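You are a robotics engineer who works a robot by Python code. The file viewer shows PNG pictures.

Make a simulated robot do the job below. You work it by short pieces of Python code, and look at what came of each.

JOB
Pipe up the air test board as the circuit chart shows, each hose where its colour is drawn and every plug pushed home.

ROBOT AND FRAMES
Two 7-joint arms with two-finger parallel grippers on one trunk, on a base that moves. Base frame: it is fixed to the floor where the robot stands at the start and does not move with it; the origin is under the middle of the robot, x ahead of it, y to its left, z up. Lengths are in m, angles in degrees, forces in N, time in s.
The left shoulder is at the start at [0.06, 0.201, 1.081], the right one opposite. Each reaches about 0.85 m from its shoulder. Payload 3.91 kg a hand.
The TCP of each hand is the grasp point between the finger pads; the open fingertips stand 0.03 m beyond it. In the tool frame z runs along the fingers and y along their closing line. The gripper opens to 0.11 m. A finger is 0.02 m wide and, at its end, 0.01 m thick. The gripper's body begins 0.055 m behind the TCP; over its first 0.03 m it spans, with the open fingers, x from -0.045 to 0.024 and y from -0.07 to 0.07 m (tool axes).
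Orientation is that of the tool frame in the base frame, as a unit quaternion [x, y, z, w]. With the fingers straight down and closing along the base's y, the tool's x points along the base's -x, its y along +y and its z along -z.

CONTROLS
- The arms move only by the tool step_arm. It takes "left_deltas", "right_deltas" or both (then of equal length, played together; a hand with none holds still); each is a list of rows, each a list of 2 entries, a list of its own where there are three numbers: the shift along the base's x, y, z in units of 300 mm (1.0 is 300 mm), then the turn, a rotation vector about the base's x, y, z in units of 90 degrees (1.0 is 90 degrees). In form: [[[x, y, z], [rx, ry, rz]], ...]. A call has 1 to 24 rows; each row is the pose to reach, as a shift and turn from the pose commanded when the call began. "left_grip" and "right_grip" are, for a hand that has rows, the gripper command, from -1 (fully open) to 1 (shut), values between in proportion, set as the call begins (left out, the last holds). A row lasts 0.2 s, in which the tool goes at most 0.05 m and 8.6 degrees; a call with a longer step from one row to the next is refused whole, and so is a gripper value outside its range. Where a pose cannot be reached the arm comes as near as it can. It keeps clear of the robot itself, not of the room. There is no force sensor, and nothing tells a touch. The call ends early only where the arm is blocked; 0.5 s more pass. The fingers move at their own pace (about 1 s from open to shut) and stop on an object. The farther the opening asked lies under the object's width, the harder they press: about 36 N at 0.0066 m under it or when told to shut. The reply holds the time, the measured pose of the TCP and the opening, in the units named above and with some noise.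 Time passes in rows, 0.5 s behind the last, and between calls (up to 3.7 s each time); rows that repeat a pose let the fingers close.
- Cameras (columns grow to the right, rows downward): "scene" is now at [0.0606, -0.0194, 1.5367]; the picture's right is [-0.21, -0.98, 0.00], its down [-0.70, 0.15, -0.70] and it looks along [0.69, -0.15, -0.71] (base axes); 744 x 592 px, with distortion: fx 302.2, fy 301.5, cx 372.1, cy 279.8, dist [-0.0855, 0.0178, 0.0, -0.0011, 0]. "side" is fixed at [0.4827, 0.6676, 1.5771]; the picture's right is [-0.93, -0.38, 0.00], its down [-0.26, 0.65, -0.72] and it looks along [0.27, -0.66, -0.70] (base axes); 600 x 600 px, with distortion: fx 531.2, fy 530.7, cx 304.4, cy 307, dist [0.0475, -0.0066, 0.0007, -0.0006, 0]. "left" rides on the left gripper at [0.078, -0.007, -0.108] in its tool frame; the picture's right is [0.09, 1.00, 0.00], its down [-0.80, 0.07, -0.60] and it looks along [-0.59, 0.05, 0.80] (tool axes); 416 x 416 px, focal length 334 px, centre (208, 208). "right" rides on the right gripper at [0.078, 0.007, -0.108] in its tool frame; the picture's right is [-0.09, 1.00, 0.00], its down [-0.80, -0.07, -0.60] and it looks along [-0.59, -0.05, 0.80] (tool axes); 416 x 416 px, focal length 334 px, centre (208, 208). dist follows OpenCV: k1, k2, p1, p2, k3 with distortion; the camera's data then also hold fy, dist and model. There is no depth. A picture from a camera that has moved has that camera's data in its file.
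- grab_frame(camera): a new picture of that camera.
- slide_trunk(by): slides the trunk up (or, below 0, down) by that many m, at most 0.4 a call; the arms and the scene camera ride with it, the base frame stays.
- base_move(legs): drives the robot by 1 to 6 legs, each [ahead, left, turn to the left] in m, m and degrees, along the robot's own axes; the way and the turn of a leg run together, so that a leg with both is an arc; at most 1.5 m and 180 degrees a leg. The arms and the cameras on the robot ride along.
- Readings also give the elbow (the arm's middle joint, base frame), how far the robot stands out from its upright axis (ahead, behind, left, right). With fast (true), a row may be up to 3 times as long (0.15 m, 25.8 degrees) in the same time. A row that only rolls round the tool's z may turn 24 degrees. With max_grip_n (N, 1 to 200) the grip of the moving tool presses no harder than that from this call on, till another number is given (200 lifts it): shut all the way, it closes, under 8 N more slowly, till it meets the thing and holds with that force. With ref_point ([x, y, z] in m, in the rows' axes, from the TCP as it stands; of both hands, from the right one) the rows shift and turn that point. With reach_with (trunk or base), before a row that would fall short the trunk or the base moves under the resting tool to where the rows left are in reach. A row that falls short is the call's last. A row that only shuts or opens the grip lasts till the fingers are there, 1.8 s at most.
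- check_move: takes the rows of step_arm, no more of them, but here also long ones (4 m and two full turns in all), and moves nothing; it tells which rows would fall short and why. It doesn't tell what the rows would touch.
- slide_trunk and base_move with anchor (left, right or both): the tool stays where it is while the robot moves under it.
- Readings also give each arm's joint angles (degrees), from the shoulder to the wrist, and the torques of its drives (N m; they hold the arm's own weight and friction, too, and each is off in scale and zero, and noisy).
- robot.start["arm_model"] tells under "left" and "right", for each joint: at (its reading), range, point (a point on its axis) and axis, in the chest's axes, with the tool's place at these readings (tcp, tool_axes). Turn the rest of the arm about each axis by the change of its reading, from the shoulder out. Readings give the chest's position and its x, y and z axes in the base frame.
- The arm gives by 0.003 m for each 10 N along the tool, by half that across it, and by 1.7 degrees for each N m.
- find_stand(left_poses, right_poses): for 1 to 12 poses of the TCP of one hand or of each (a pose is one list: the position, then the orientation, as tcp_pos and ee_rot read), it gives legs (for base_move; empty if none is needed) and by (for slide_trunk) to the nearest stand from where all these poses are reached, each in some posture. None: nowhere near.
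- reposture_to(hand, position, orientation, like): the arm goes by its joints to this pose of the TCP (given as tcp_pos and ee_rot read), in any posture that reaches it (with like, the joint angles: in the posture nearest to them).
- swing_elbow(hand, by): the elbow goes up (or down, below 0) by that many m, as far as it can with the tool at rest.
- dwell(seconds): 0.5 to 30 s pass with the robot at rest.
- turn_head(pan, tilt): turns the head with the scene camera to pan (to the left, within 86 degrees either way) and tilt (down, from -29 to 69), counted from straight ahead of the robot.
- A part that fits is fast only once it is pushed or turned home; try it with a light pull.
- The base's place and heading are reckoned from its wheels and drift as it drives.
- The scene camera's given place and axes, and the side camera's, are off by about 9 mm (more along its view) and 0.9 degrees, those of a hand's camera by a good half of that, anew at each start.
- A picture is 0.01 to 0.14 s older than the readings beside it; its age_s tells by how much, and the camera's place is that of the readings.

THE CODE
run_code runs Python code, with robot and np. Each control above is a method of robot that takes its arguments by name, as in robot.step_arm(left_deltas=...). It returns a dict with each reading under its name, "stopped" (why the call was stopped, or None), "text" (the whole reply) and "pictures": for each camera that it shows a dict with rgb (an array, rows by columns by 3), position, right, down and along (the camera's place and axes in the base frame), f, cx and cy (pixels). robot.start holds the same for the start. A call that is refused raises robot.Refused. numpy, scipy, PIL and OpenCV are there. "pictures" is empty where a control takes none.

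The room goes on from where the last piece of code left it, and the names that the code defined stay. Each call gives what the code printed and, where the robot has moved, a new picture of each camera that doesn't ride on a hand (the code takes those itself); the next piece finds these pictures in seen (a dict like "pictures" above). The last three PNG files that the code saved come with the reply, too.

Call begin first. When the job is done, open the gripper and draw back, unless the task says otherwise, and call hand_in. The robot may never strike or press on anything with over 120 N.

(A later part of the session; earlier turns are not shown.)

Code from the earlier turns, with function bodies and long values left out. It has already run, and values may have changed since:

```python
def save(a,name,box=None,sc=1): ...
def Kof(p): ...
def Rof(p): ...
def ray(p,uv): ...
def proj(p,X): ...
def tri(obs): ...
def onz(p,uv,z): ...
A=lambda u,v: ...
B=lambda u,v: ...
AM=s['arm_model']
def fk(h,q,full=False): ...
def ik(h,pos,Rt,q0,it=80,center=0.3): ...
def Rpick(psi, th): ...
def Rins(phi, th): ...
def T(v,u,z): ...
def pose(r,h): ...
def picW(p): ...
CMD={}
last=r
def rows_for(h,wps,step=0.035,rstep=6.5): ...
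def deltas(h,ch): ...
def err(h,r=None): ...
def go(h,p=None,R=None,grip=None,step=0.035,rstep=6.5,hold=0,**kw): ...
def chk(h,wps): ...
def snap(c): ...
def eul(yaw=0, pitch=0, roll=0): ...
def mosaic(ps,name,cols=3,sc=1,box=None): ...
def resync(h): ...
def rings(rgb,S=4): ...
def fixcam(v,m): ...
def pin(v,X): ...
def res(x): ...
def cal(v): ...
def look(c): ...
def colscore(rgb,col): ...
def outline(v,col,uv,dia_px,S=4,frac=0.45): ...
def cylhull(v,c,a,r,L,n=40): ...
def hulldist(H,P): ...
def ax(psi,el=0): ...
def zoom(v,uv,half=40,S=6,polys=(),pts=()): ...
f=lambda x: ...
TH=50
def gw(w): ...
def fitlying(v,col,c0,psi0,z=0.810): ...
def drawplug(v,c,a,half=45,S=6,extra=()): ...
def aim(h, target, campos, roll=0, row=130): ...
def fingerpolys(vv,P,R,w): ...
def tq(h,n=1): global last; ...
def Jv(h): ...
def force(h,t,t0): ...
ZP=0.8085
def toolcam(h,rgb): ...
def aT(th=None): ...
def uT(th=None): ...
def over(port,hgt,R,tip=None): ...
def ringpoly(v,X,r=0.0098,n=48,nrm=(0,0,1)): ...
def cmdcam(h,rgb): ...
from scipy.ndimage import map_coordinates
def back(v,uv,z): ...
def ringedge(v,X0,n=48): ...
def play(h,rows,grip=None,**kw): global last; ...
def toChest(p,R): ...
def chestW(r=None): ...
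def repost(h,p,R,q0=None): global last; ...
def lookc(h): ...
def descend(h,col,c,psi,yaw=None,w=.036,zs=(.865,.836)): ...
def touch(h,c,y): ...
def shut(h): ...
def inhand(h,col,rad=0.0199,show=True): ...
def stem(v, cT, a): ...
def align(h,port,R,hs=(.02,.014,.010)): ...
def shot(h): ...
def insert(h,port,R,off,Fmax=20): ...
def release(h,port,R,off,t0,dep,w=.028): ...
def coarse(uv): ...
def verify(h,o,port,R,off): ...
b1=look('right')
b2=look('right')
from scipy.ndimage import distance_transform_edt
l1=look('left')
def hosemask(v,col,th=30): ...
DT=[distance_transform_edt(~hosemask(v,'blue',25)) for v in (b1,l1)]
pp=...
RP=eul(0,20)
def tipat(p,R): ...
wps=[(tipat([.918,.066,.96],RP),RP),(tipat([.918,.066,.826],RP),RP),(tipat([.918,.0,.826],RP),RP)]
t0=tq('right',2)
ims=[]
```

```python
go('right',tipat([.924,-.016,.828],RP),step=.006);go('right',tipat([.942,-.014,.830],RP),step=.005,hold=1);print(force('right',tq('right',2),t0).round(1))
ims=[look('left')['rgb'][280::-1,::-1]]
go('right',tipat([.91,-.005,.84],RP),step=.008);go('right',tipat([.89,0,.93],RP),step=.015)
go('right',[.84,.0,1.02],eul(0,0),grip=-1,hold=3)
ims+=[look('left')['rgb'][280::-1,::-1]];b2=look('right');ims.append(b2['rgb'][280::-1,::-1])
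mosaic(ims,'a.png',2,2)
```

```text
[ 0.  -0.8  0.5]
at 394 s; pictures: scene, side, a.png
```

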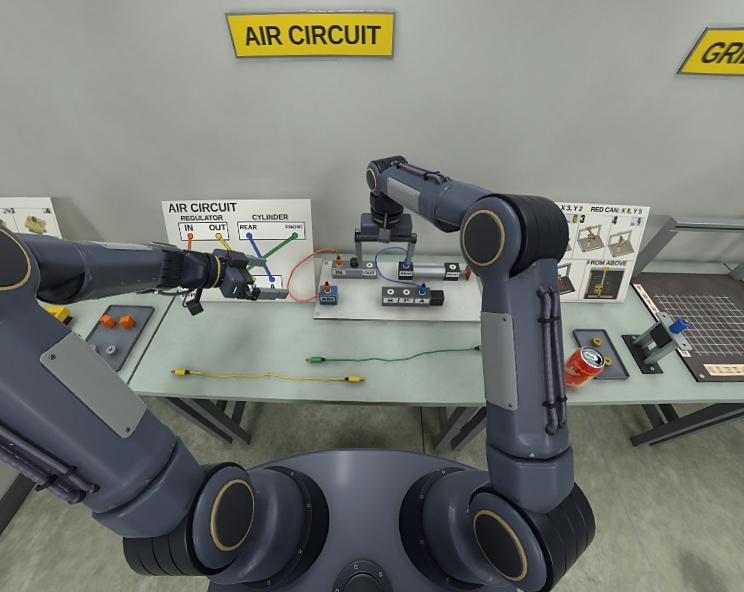

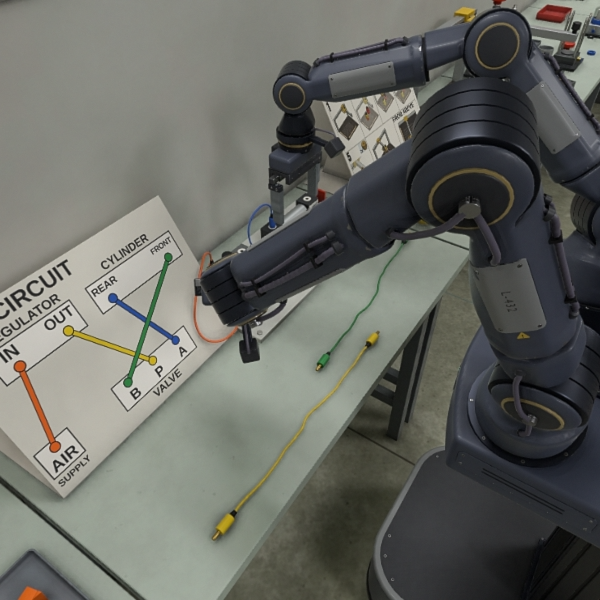

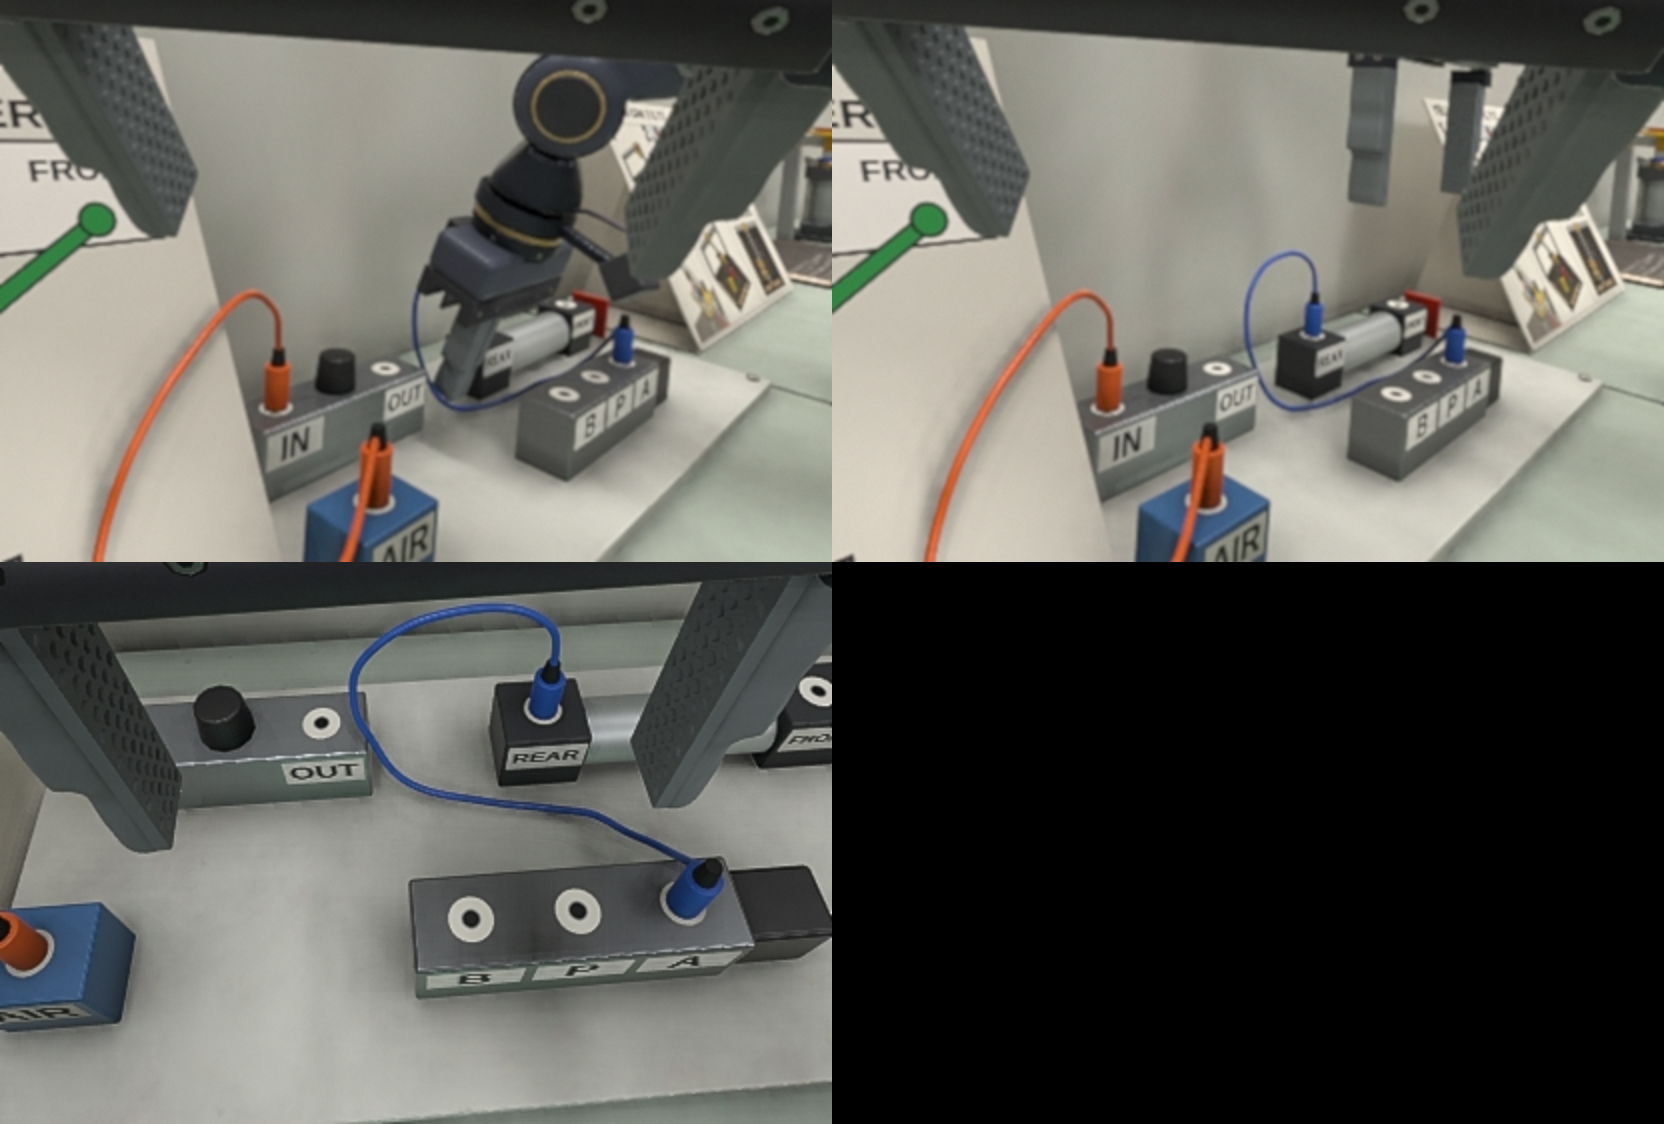

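```python
c=coarse((483.5,347.5));print(c)
R=Rpick(-88,TH);P=np.r_[(c-.0195*ax(-88))[:2],.828]
q,e=ik('right',*toChest(P,R),AM['right']['at']);print(q.round(),e)
go('right',[.72,-.15,1.06],eul(30,0),grip=gw(.036));print(last['right_joint angles'])
wps=[(np.array([.70,-.20,1.0]),eul(80,-25)),(P+[0,0,.09],R)];print(chk('right',wps+[(P,R)]))
for w in wps: go('right',*w)
go('right',hold=1);print(last['right_joint angles'])
v=lookc('right');save(v['rgb'],'b.png',None,2)
c,psi,rr=fitlying(v,'green',c,-88,z=ZP);print(c,psi,rr);mosaic([drawplug(v,c,ax(psi))],'a.png',1)
```

```text
[ 0.6988 -0.2702  0.8085]
[-29.  68. -33. 104. -58.  46. -27.] 5.620173086213281e-16
[-11.9, 23.1, -2.0, 93.9, -20.3, 68.1, -11.7]
every row is in reach
[-17.3, 48.0, -11.6, 107.8, -70.2, 67.7, -28.5]
[ 0.6998 -0.2724  0.8085] -85.72712233964948 0.006944164331056917
at 401 s; pictures: scene, side, b.png, a.png
```

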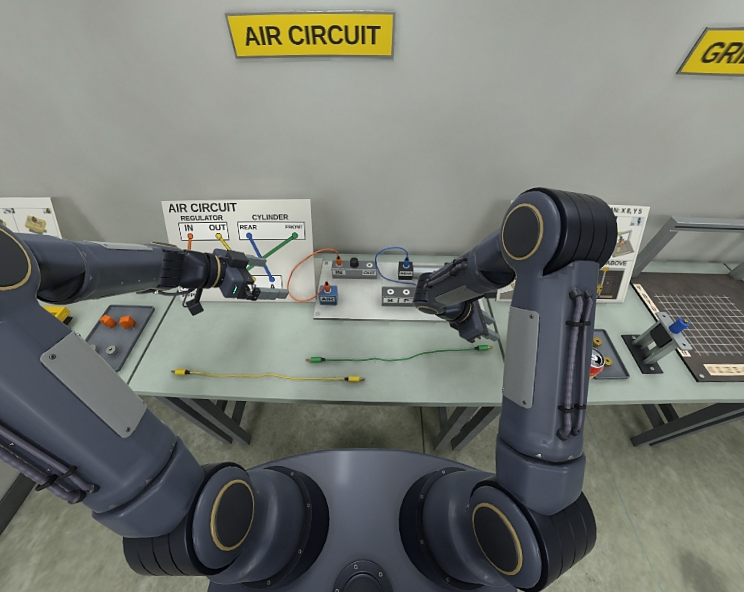

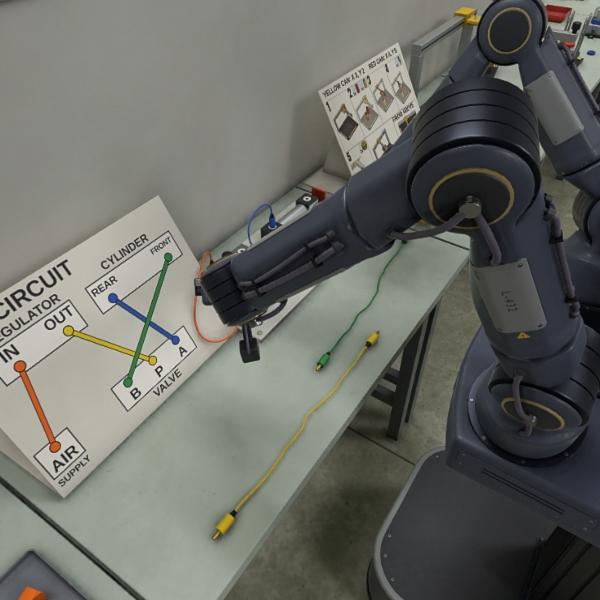

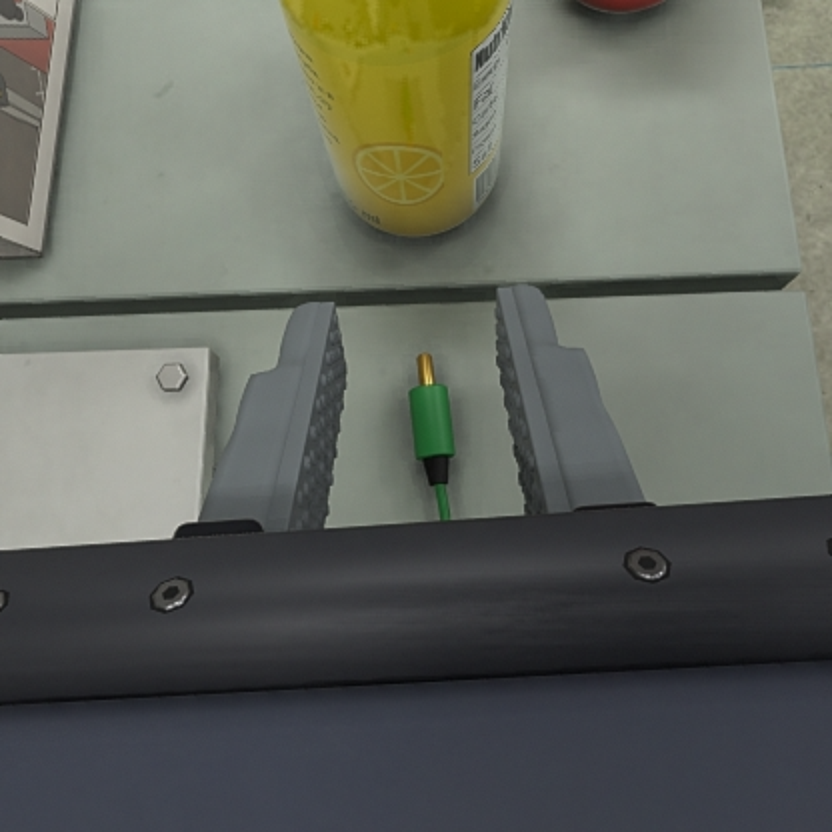

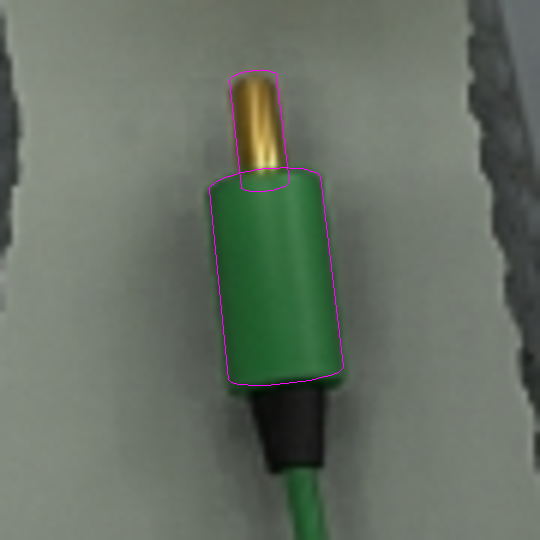

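```python
print('can near side',back(v,(208,118),.803))
def grasp(h,col,c,psi,w=.034,yaw=None,lift=(0,0,.03)):
    c,psi,v=descend(h,col,c,psi,yaw,w=w,zs=(.865,.845,.834));y=psi if yaw is None else yaw
    ims=[zoom(v,(210,175),60,6)]
    zc,t0=touch(h,c,y)
    v=lookc(h);c2,psi2,rr=fitlying(v,col,c,psi,z=ZP);print(c2-c,psi2-psi)
    mosaic(ims,'a.png',1)
    assert np.linalg.norm(c2-c)<.003 and .825<zc<.829
    shut(h)
    go(h,CMD[h][0]+lift,step=.01,hold=1)
    cT,im=inhand(h,col);mosaic(ims+[im],'a.png',2)
    sy=stem(toolcam(h,look(h)['rgb']),cT,aT());print('stem',sy*1000)
    return cT,sy
cT,sy=grasp('right','green',c,psi)
```

```text
can near side [[ 0.7035 -0.3501  0.803 ]]
0.865 [ 0.7005 -0.2708  0.8085] -85.6 0.007 [ 0.0004 -0.0005 -0.0005]
0.845 [ 0.7012 -0.271   0.8085] -85.6 0.007 [-0.0019 -0.0016  0.0005]
0.834 [ 0.7019 -0.271   0.8085] -85.6 0.0069 [-0.0011 -0.0013 -0.0007]
0.831 [-0.3561  0.2623  0.2816]
0.83 [-0.3579  0.4584  0.5716]
0.829 [-0.1987  0.3278  0.1791]
0.828 [-0.2622  0.3389  0.3116]
0.827 [-0.0057  0.269   0.6217]
0.826 [-0.8542 -0.0188  3.0833]
contact 0.8269635175247877
[-0.0006  0.0003  0.    ] -0.03467632880706617
width 0.0133
in hand shift mm [1.2187 0.2062]
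stem [-0.2 -0.1 -0.1 -0.2]
at 417 s; pictures: scene, side, a.png
```

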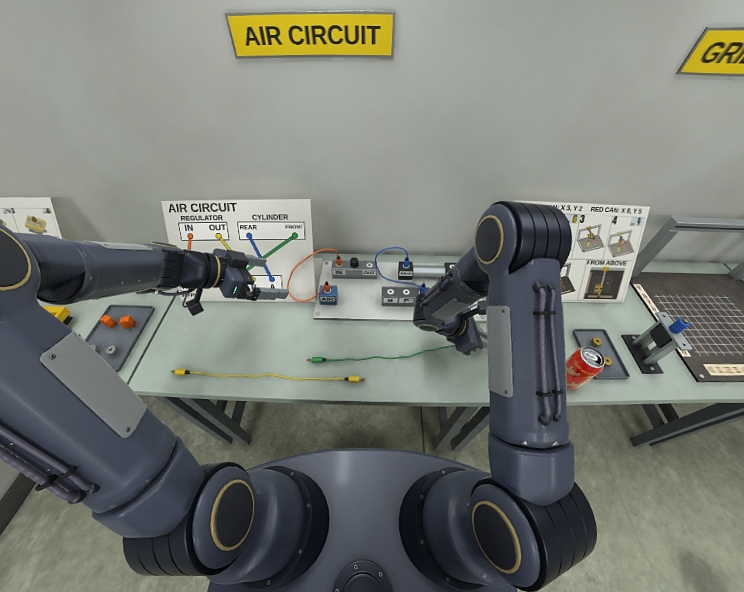

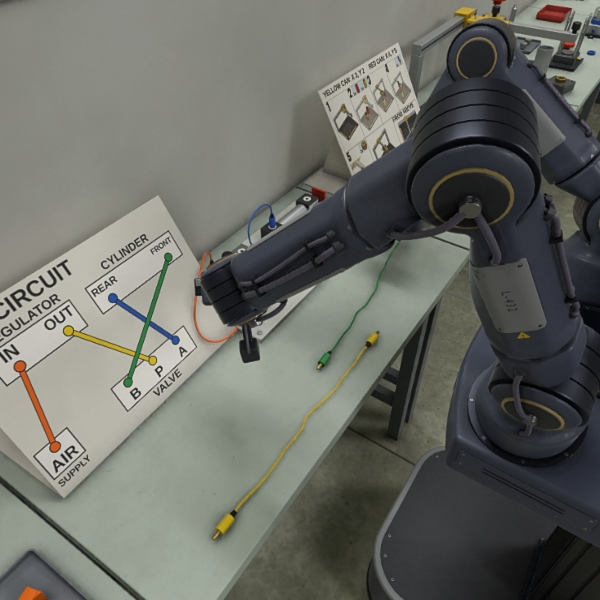

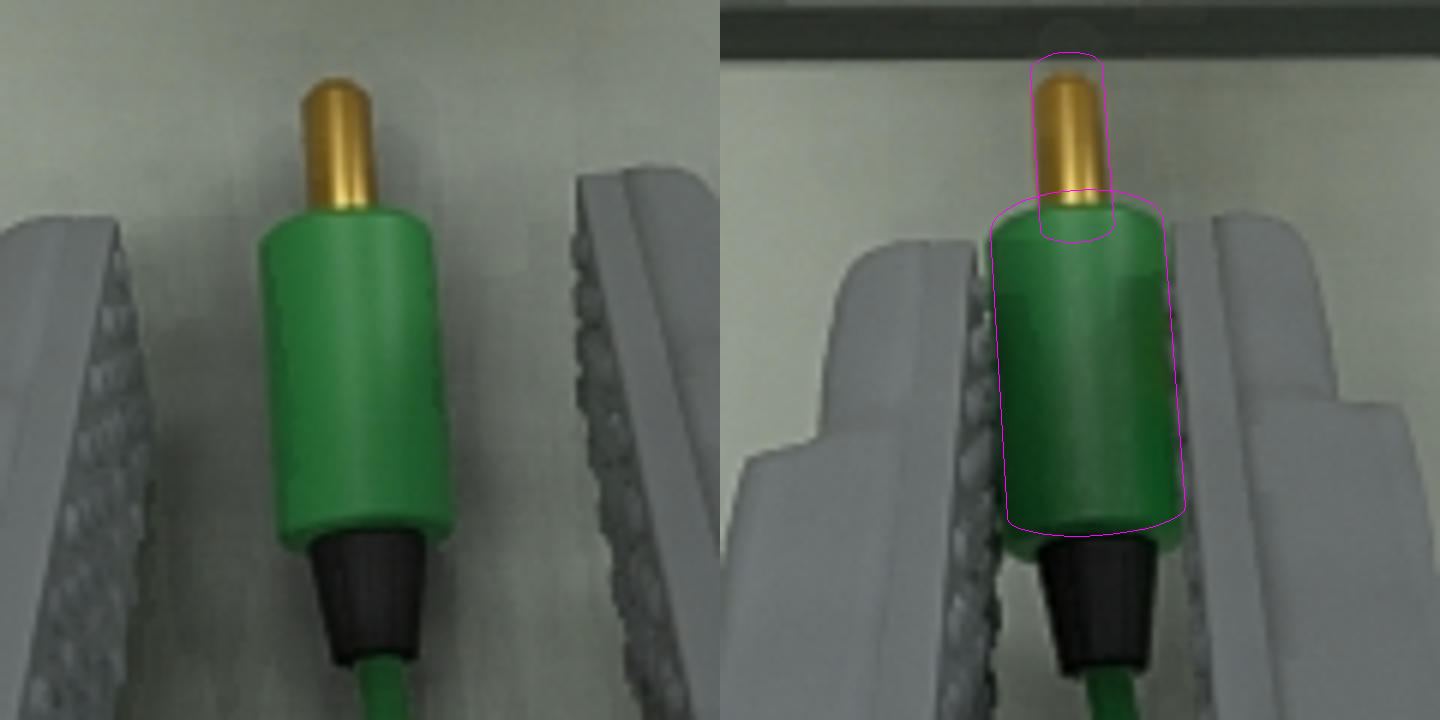

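```python
cT=(0.0195-.0001)*aT()-.0199*uT();tipT=cT+aT()*.026
RI=Rins(0,TH);R0=CMD['right'][1]
wps=[(np.array([.69,-.26,1.0]),R0),(np.array([.67,-.345,1.03]),R0),(np.array([.80,-.28,1.02]),RI),(over('FRONT',.04,RI),RI),(over('FRONT',-.025,RI),RI)]
print(chk('right',wps))
go('left',*aim('left',[.80,-.12,.88],np.array([.60,.36,1.04]),row=110),hold=1)
go('right',*wps[0],step=.02);go('right',*wps[1],step=.015,hold=1);print(last['right_joint angles'])
save(look('left')['rgb'][280::-1,::-1].copy(),'b.png',None,2.5)
```

```text
every row is in reach
[-14.3, 22.8, -16.8, 114.6, -74.3, 67.7, -48.6]
at 422 s; pictures: scene, side, b.png
```

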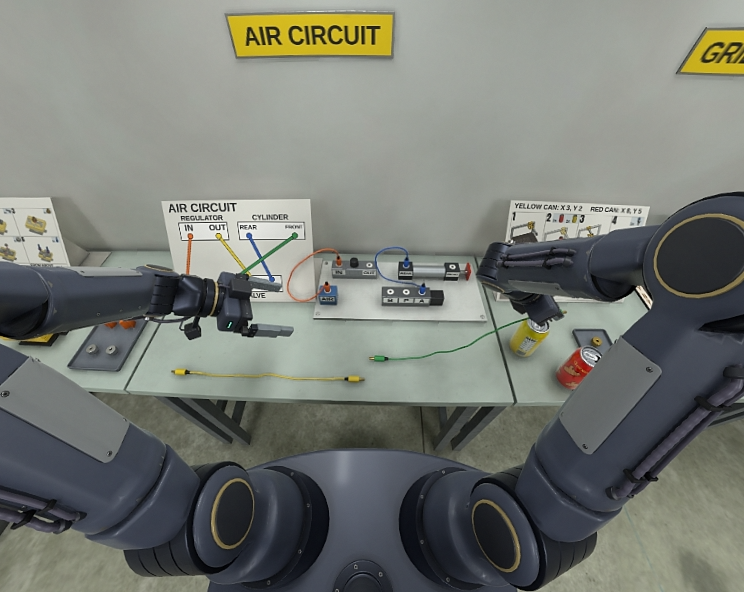

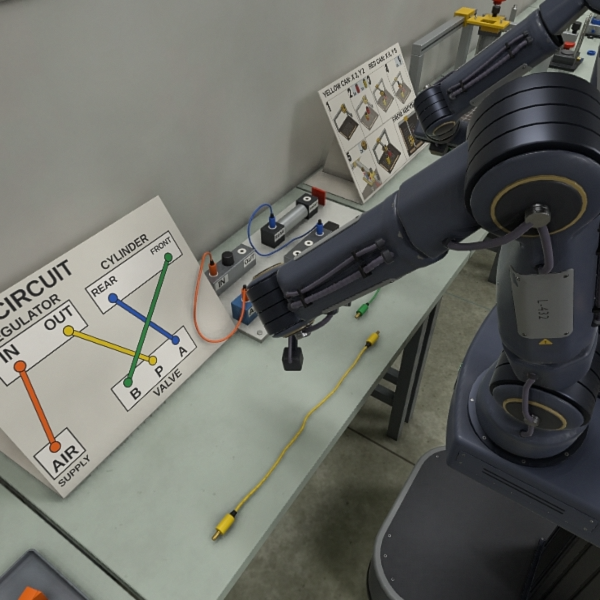

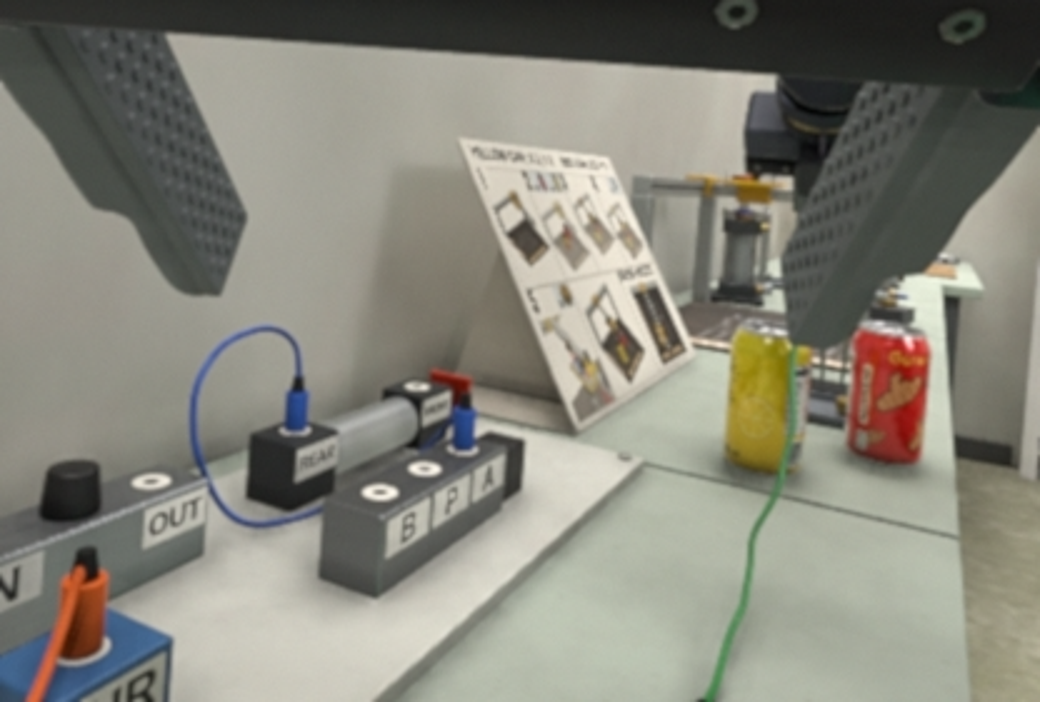

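```python
go('right',*wps[2],step=.02,rstep=5,hold=1);print(last['right_joint angles']);ims=[look('left')['rgb'][280::-1,::-1]]
go('right',*wps[3],step=.015,hold=1);print(last['right_joint angles']);ims+=[look('left')['rgb'][280::-1,::-1]]
off=align('right','FRONT',RI)
ims+=[look('left')['rgb'][280::-1,::-1],look('right')['rgb'][280::-1,::-1]]
mosaic(ims,'b.png',2,2)
```

```text
[3.2, 19.7, -11.3, 107.6, -16.8, 10.1, -4.3]
[-3.9, 47.5, -15.2, 81.9, -14.2, 10.0, 3.5]
0.02 plane [0.3438 0.5246 0.    ] size [ 0.6391  0.5138 -0.1945] 48 err [ 0.7173 -2.3857 -0.7322]
0.014 plane [0.302  0.1723 0.    ] size [ 0.7175  0.1562 -0.2572] 48 err [ 0.0384 -0.9895 -0.1322]
0.01 plane [ 0.5165 -0.1662  0.    ] size [ 0.4975 -0.1654  0.0113] 48 err [ 1.4318 -0.8206  0.0678]
off [0.507  0.1642 0.    ]
at 433 s; pictures: scene, side, a.png, b.png
```

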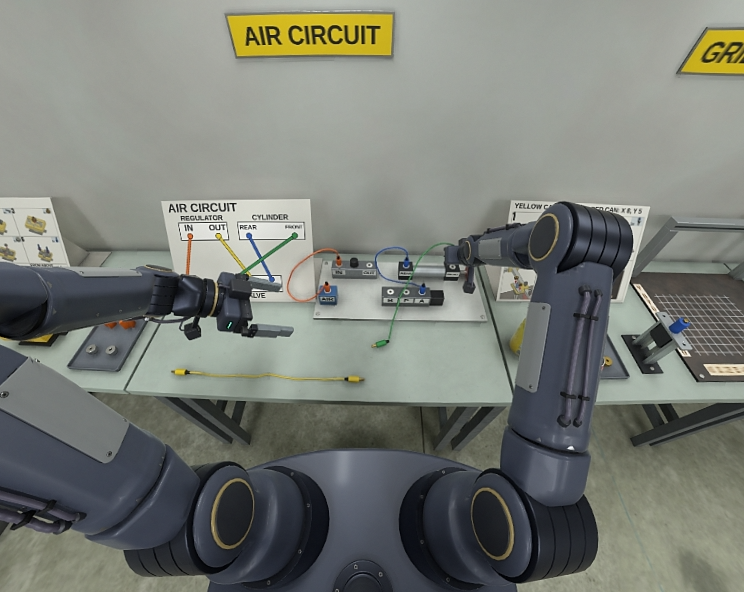

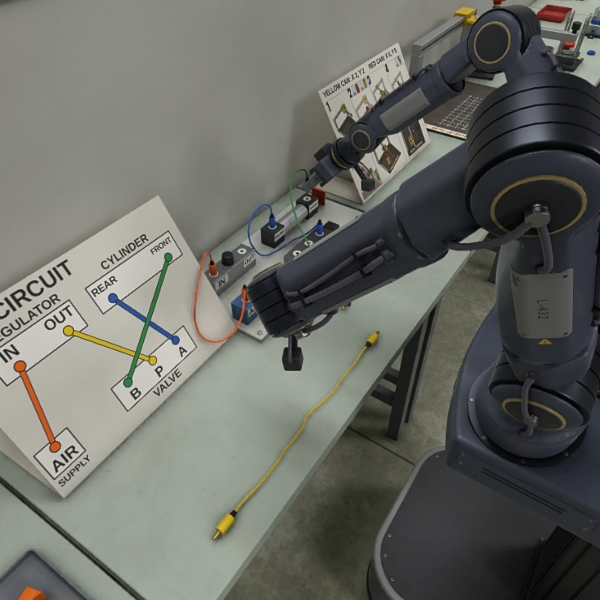

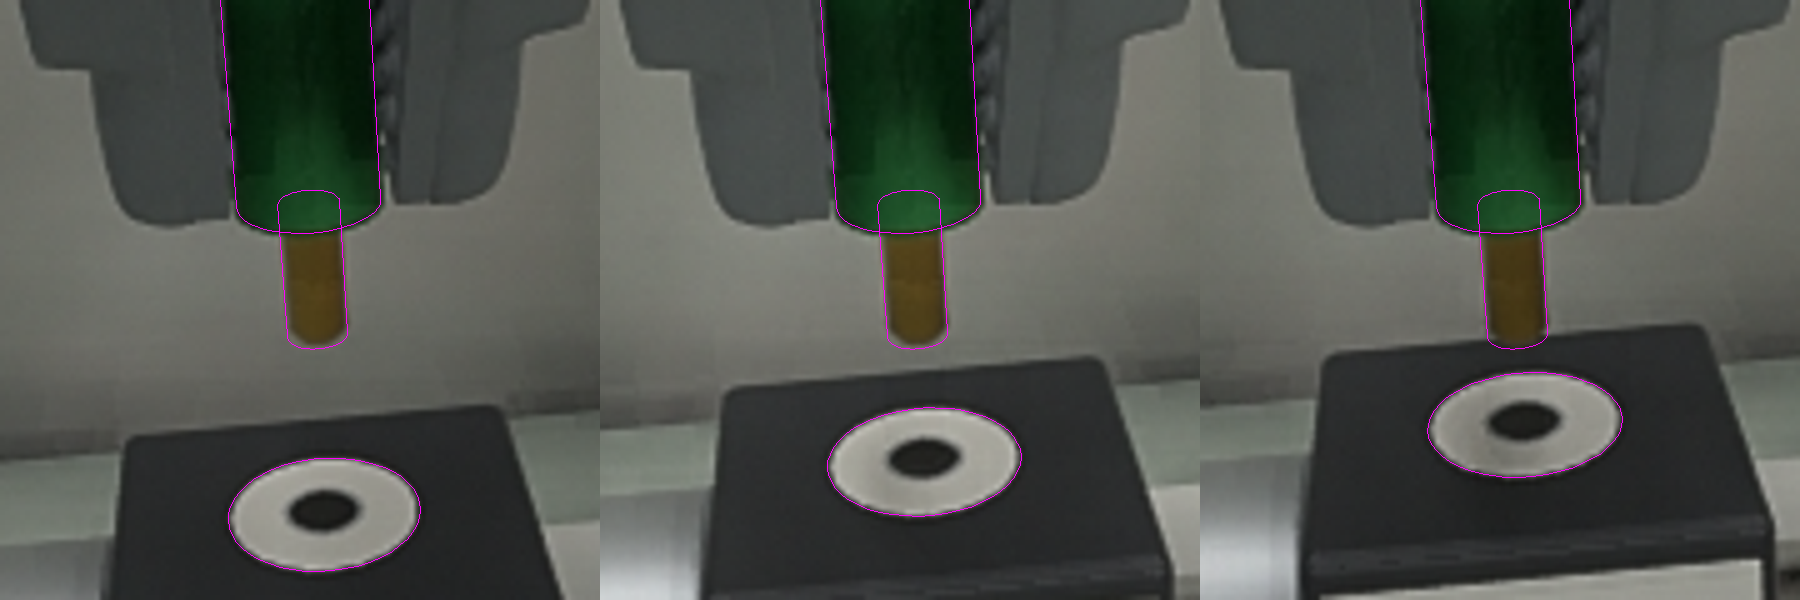

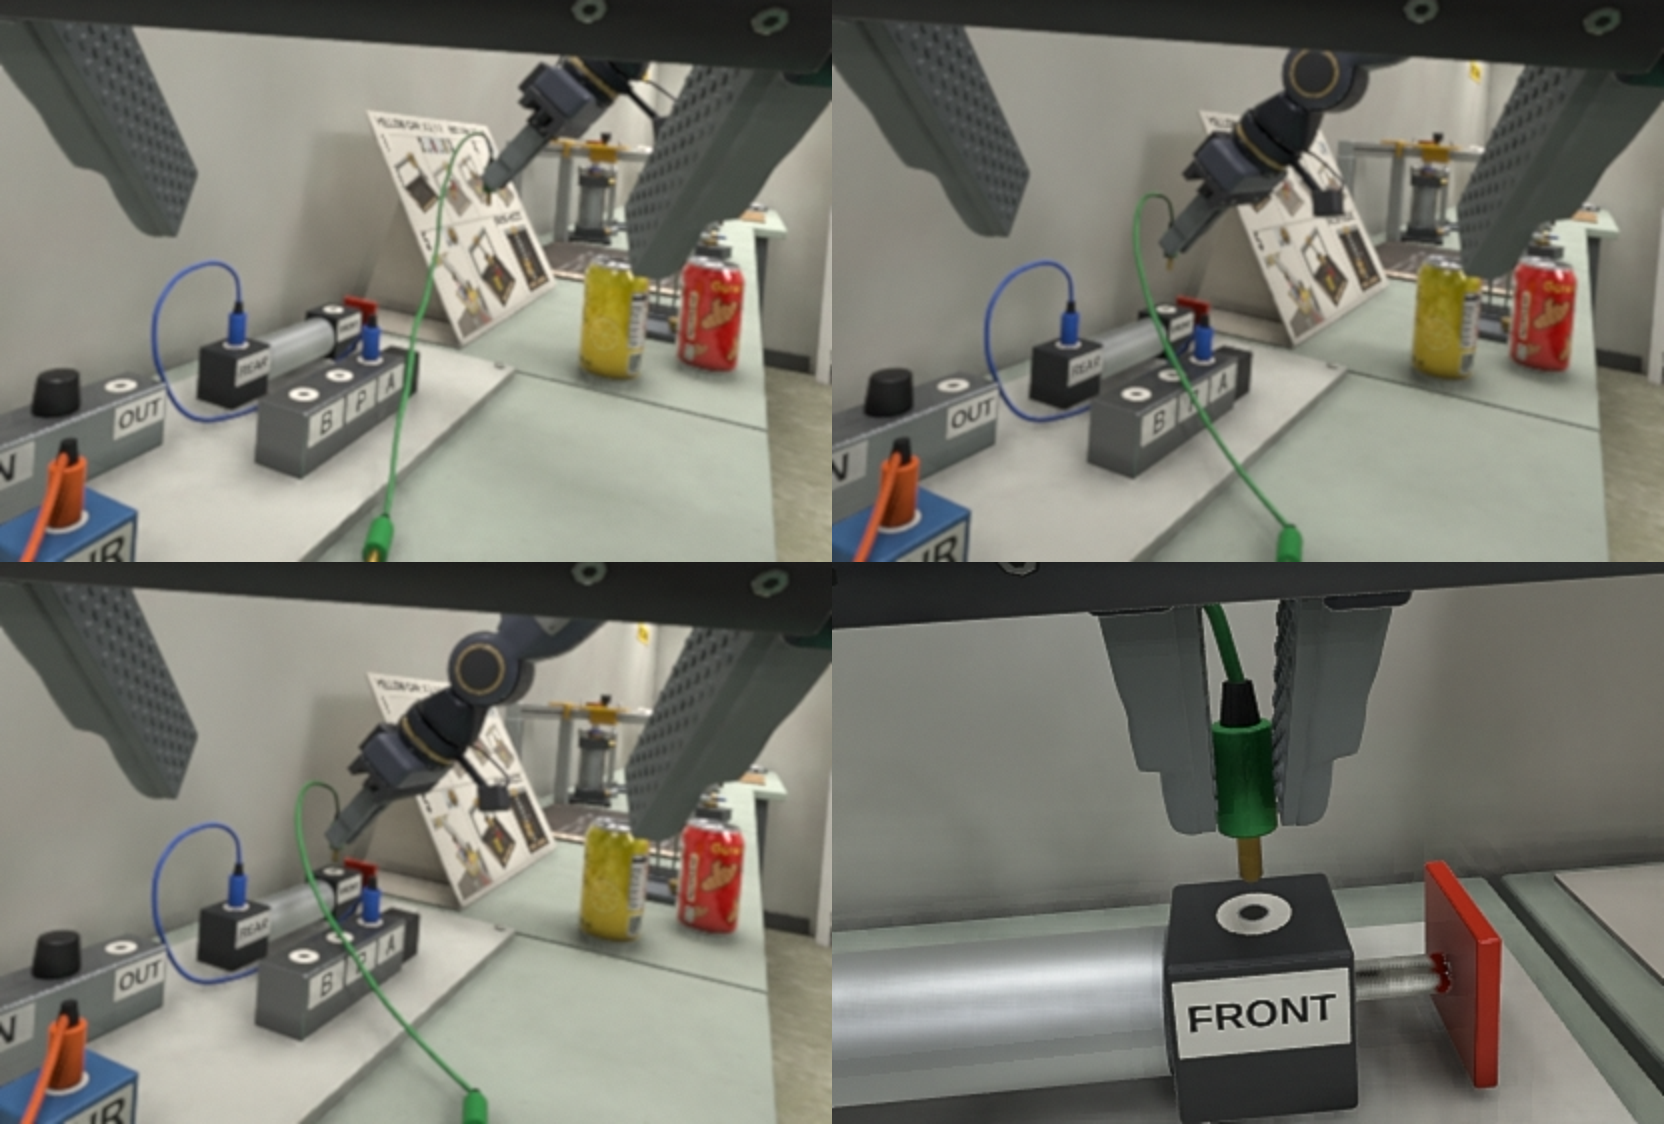

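```python
off2,t0,hg,dep,e=insert('right','FRONT',RI,off)
```

```text
0.0 off [0.5 0.2] depth 0.6 F [-0.  -0.1 -0.2]
-2.0 off [0.5 0.2] depth 1.8 F [-0.  -0.5  0.7]
-4.0 off [0.5 0.2] depth 3.5 F [ 2.1 -1.3  1.1]
-6.0 off [ 0.8 -0. ] depth 5.4 F [ 0.8 -1.   3.9]
-8.0 off [ 1.  -0.2] depth 6.8 F [ 1.7 -0.8  2.2]
-10.0 off [ 1.2 -0.3] depth 8.2 F [ 0.4 -1.   4.5]
-12.0 off [ 1.3 -0.5] depth 8.3 F [-2.4  0.5  6.8]
-14.0 off [ 0.9 -0.4] depth 9.1 F [-1.6  0.5  9. ]
-16.0 off [ 0.7 -0.4] depth 10.1 F [-1.8  0.3 11.4]
-18.0 off [ 0.4 -0.3] depth 13.4 F [ 1.6 -1.   9.2]
-20.0 off [ 0.6 -0.5] depth 15.2 F [ 2.4 -1.2  9.5]
-22.0 off [ 1.  -0.7] depth 15.2 F [-1.4  0.2 14.1]
-24.0 off [ 0.8 -0.6] depth 15.3 F [-2.5 -1.1 17.6]
-26.0 off [ 0.4 -0.8] depth 15.4 F [-1.1 -0.  19.2]
-28.0 off [ 0.2 -0.8] depth 15.5 F [-1.1  0.  21.7]
at 451 s; pictures: scene, side, a.png
```

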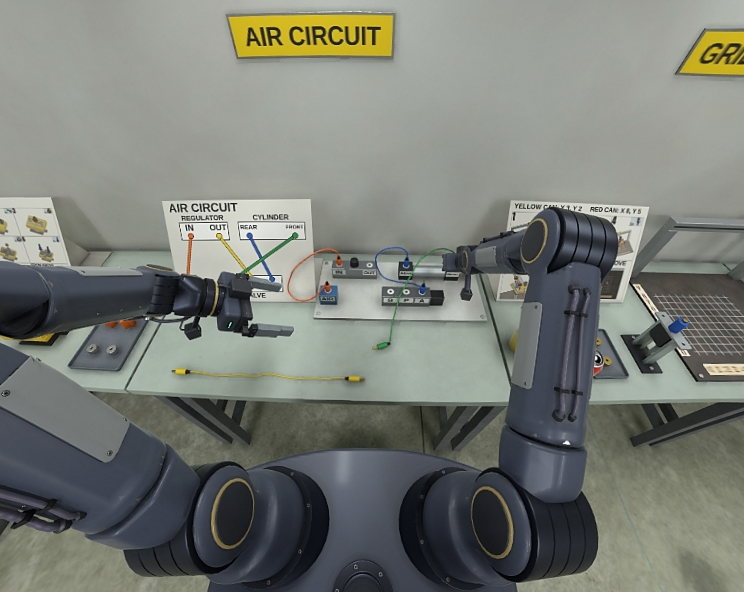

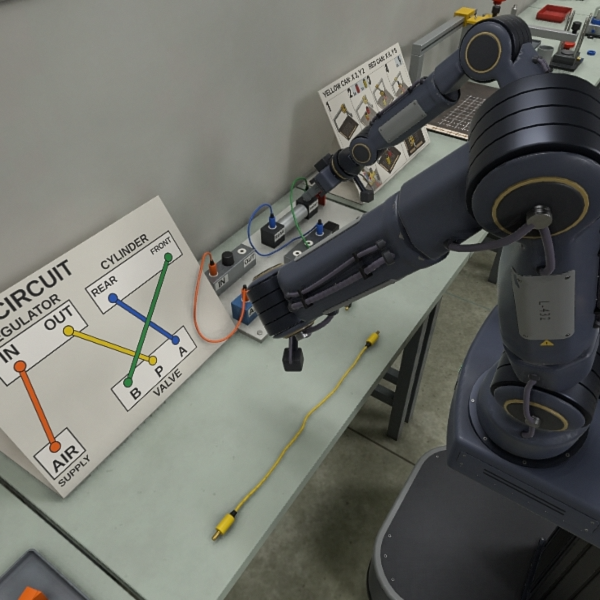

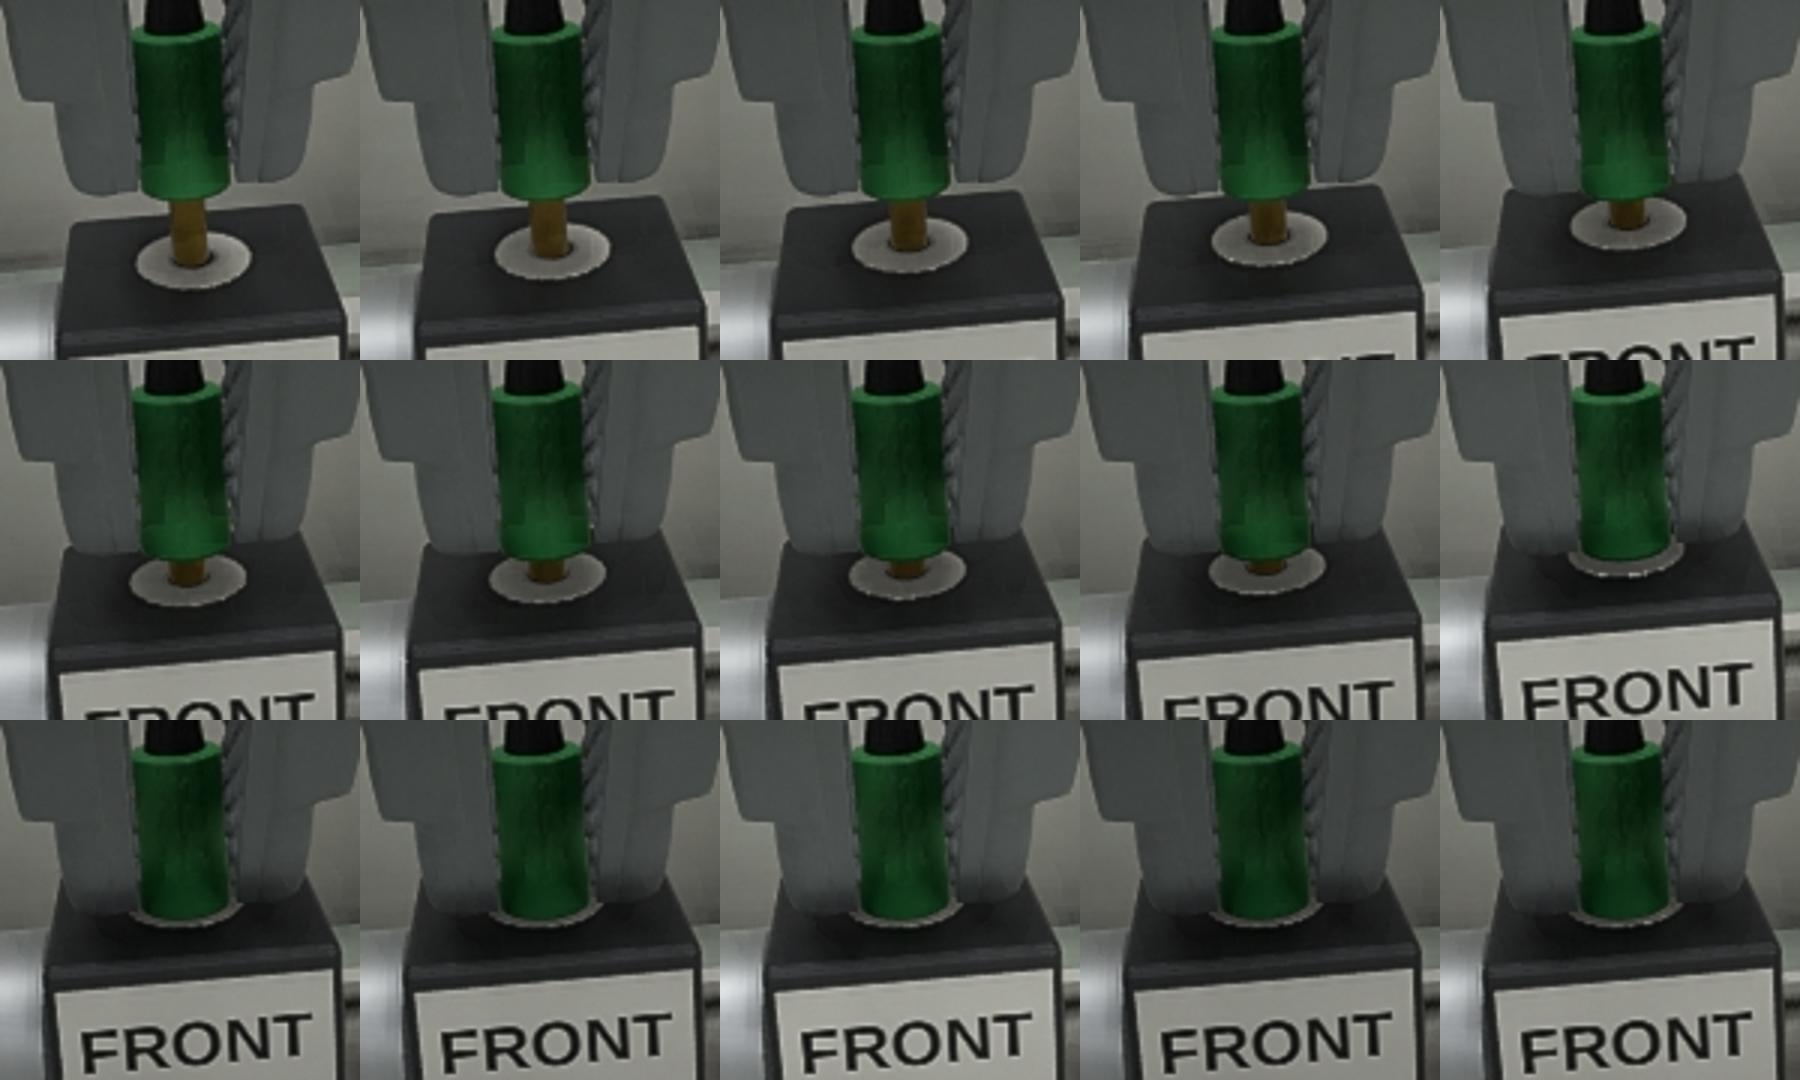

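```python
release('right','FRONT',RI,np.array([.001,-.0004,0]),t0,dep,w=.028)
go('right',[.74,-.24,1.08],eul(0,0));print(last['right_joint angles'])
go('left',*aim('left',[.85,-.03,.88],np.array([.60,.48,1.05]),row=110),hold=1)
sc=look('scene');save(sc['rgb'],'c.png',(280,230,520,400),6)
```

```text
pull -18.5 depth 15.2 [ 0.5 -0.9  7. ]
pull -14.5 depth 14.2 [ 2.2 -0.8 -0.8]
pull -13.0 depth 14.0 [ 2.3 -0.2 -6.8]
0.0286 [ 1.  -0.3 -0.8]
[-14.7, 23.0, -20.9, 85.3, -12.6, 71.8, -0.7]
at 463 s; pictures: scene, side, a.png, b.png, c.png
```

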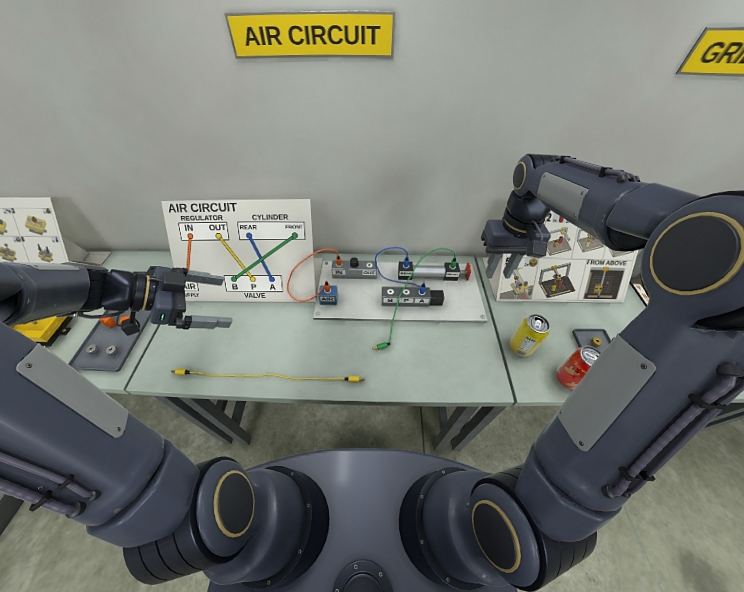

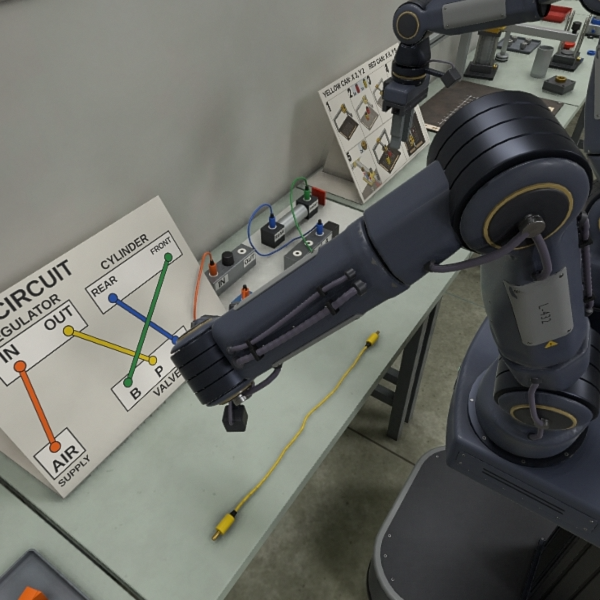

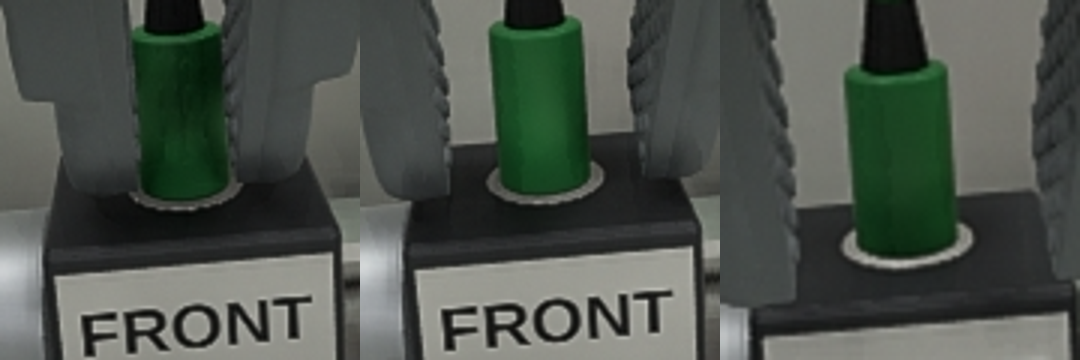

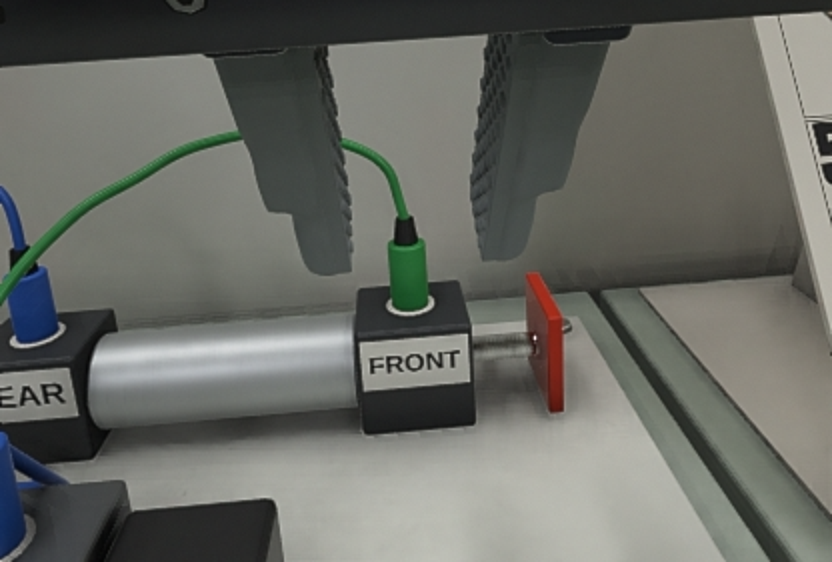

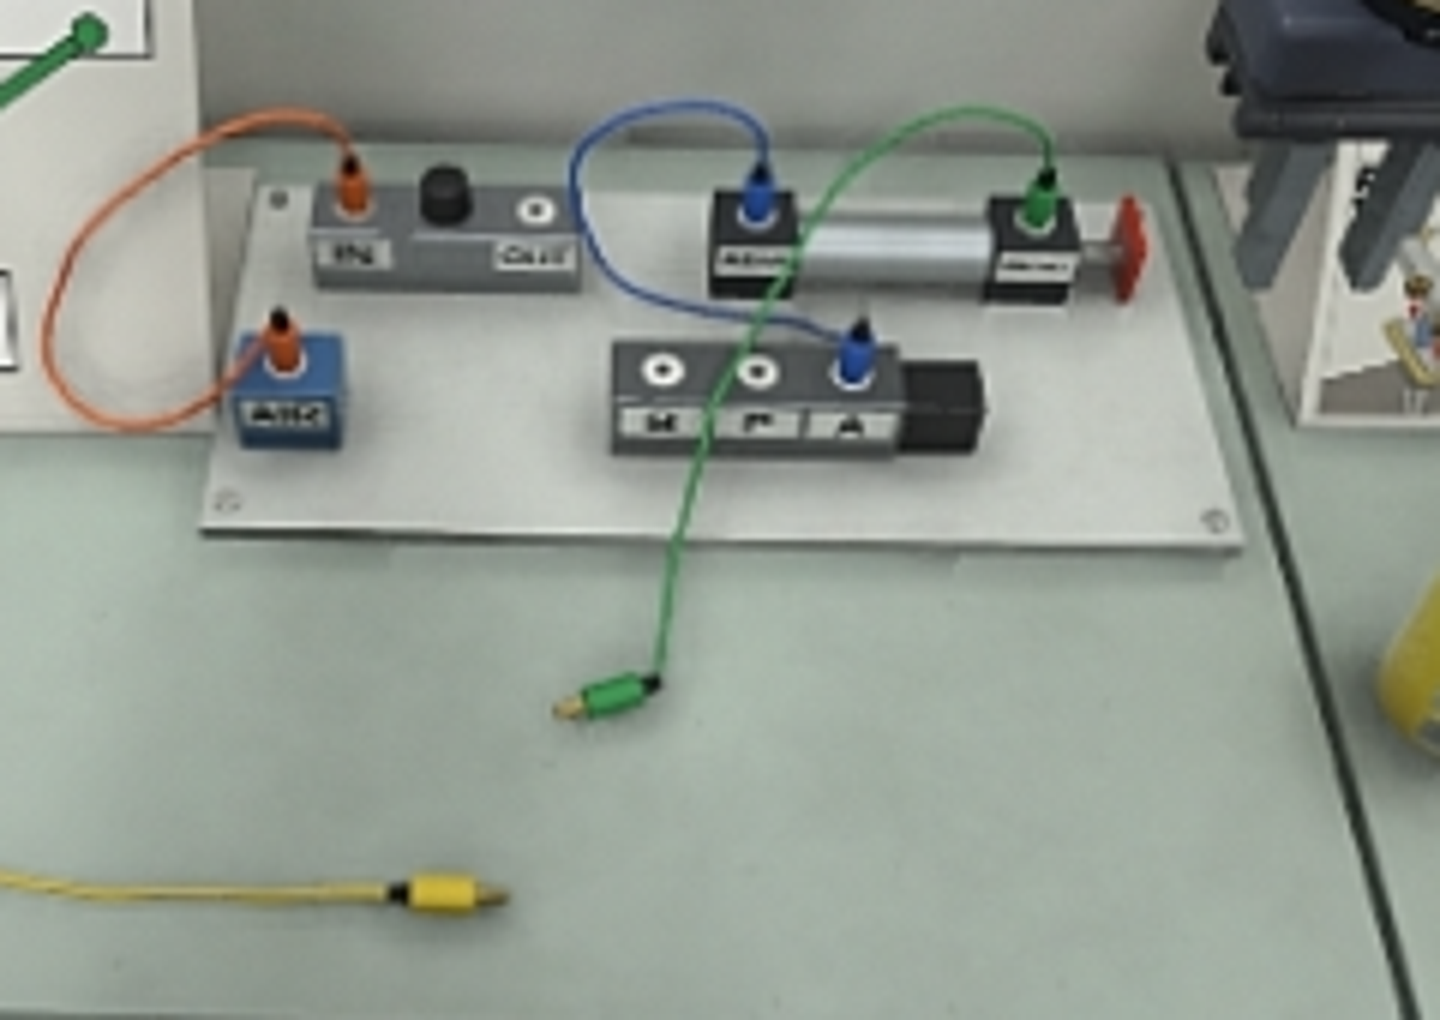

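```python
S=lambda x,y:(280+(x+.5)/6-.5,230+(y+.5)/6-.5)
c=coarse(S(614,697));tp=coarse(S(555,712));bt=coarse(S(660,682));psi=np.degrees(np.arctan2(*(tp-bt)[1::-1]));print(c,psi)
R=Rpick(psi,TH);P=np.r_[(c-.0195*ax(psi))[:2],.828]
q,e=ik('right',*toChest(P,R),AM['right']['at']);print(q.round(),e)
wps=[(np.array([.70,-.12,1.02]),eul(-45,-20)),(P+[0,0,.09],R)];print(chk('right',wps+[(P,R)]))
for w in wps: go('right',*w,grip=gw(.034))
go('right',hold=1);print(last['right_joint angles'])
v=lookc('right');save(v['rgb'],'b.png',None,2)
c,psi,rr=fitlying(v,'green',c,psi,z=ZP);print(c,psi,rr);mosaic([drawplug(v,c,ax(psi))],'a.png',1)
```

```text
[0.7075 0.0027 0.8085] 107.31979315317066
[11. 62.  8. 90. 25. 49. 49.] 3.4024350251513355e-16
every row is in reach
[-5.7, 49.7, -10.9, 93.7, 41.3, 61.5, 44.7]
[0.7061 0.003  0.8085] 109.62642425070283 0.006900887899682329
at 467 s; pictures: scene, side, b.png, a.png
```

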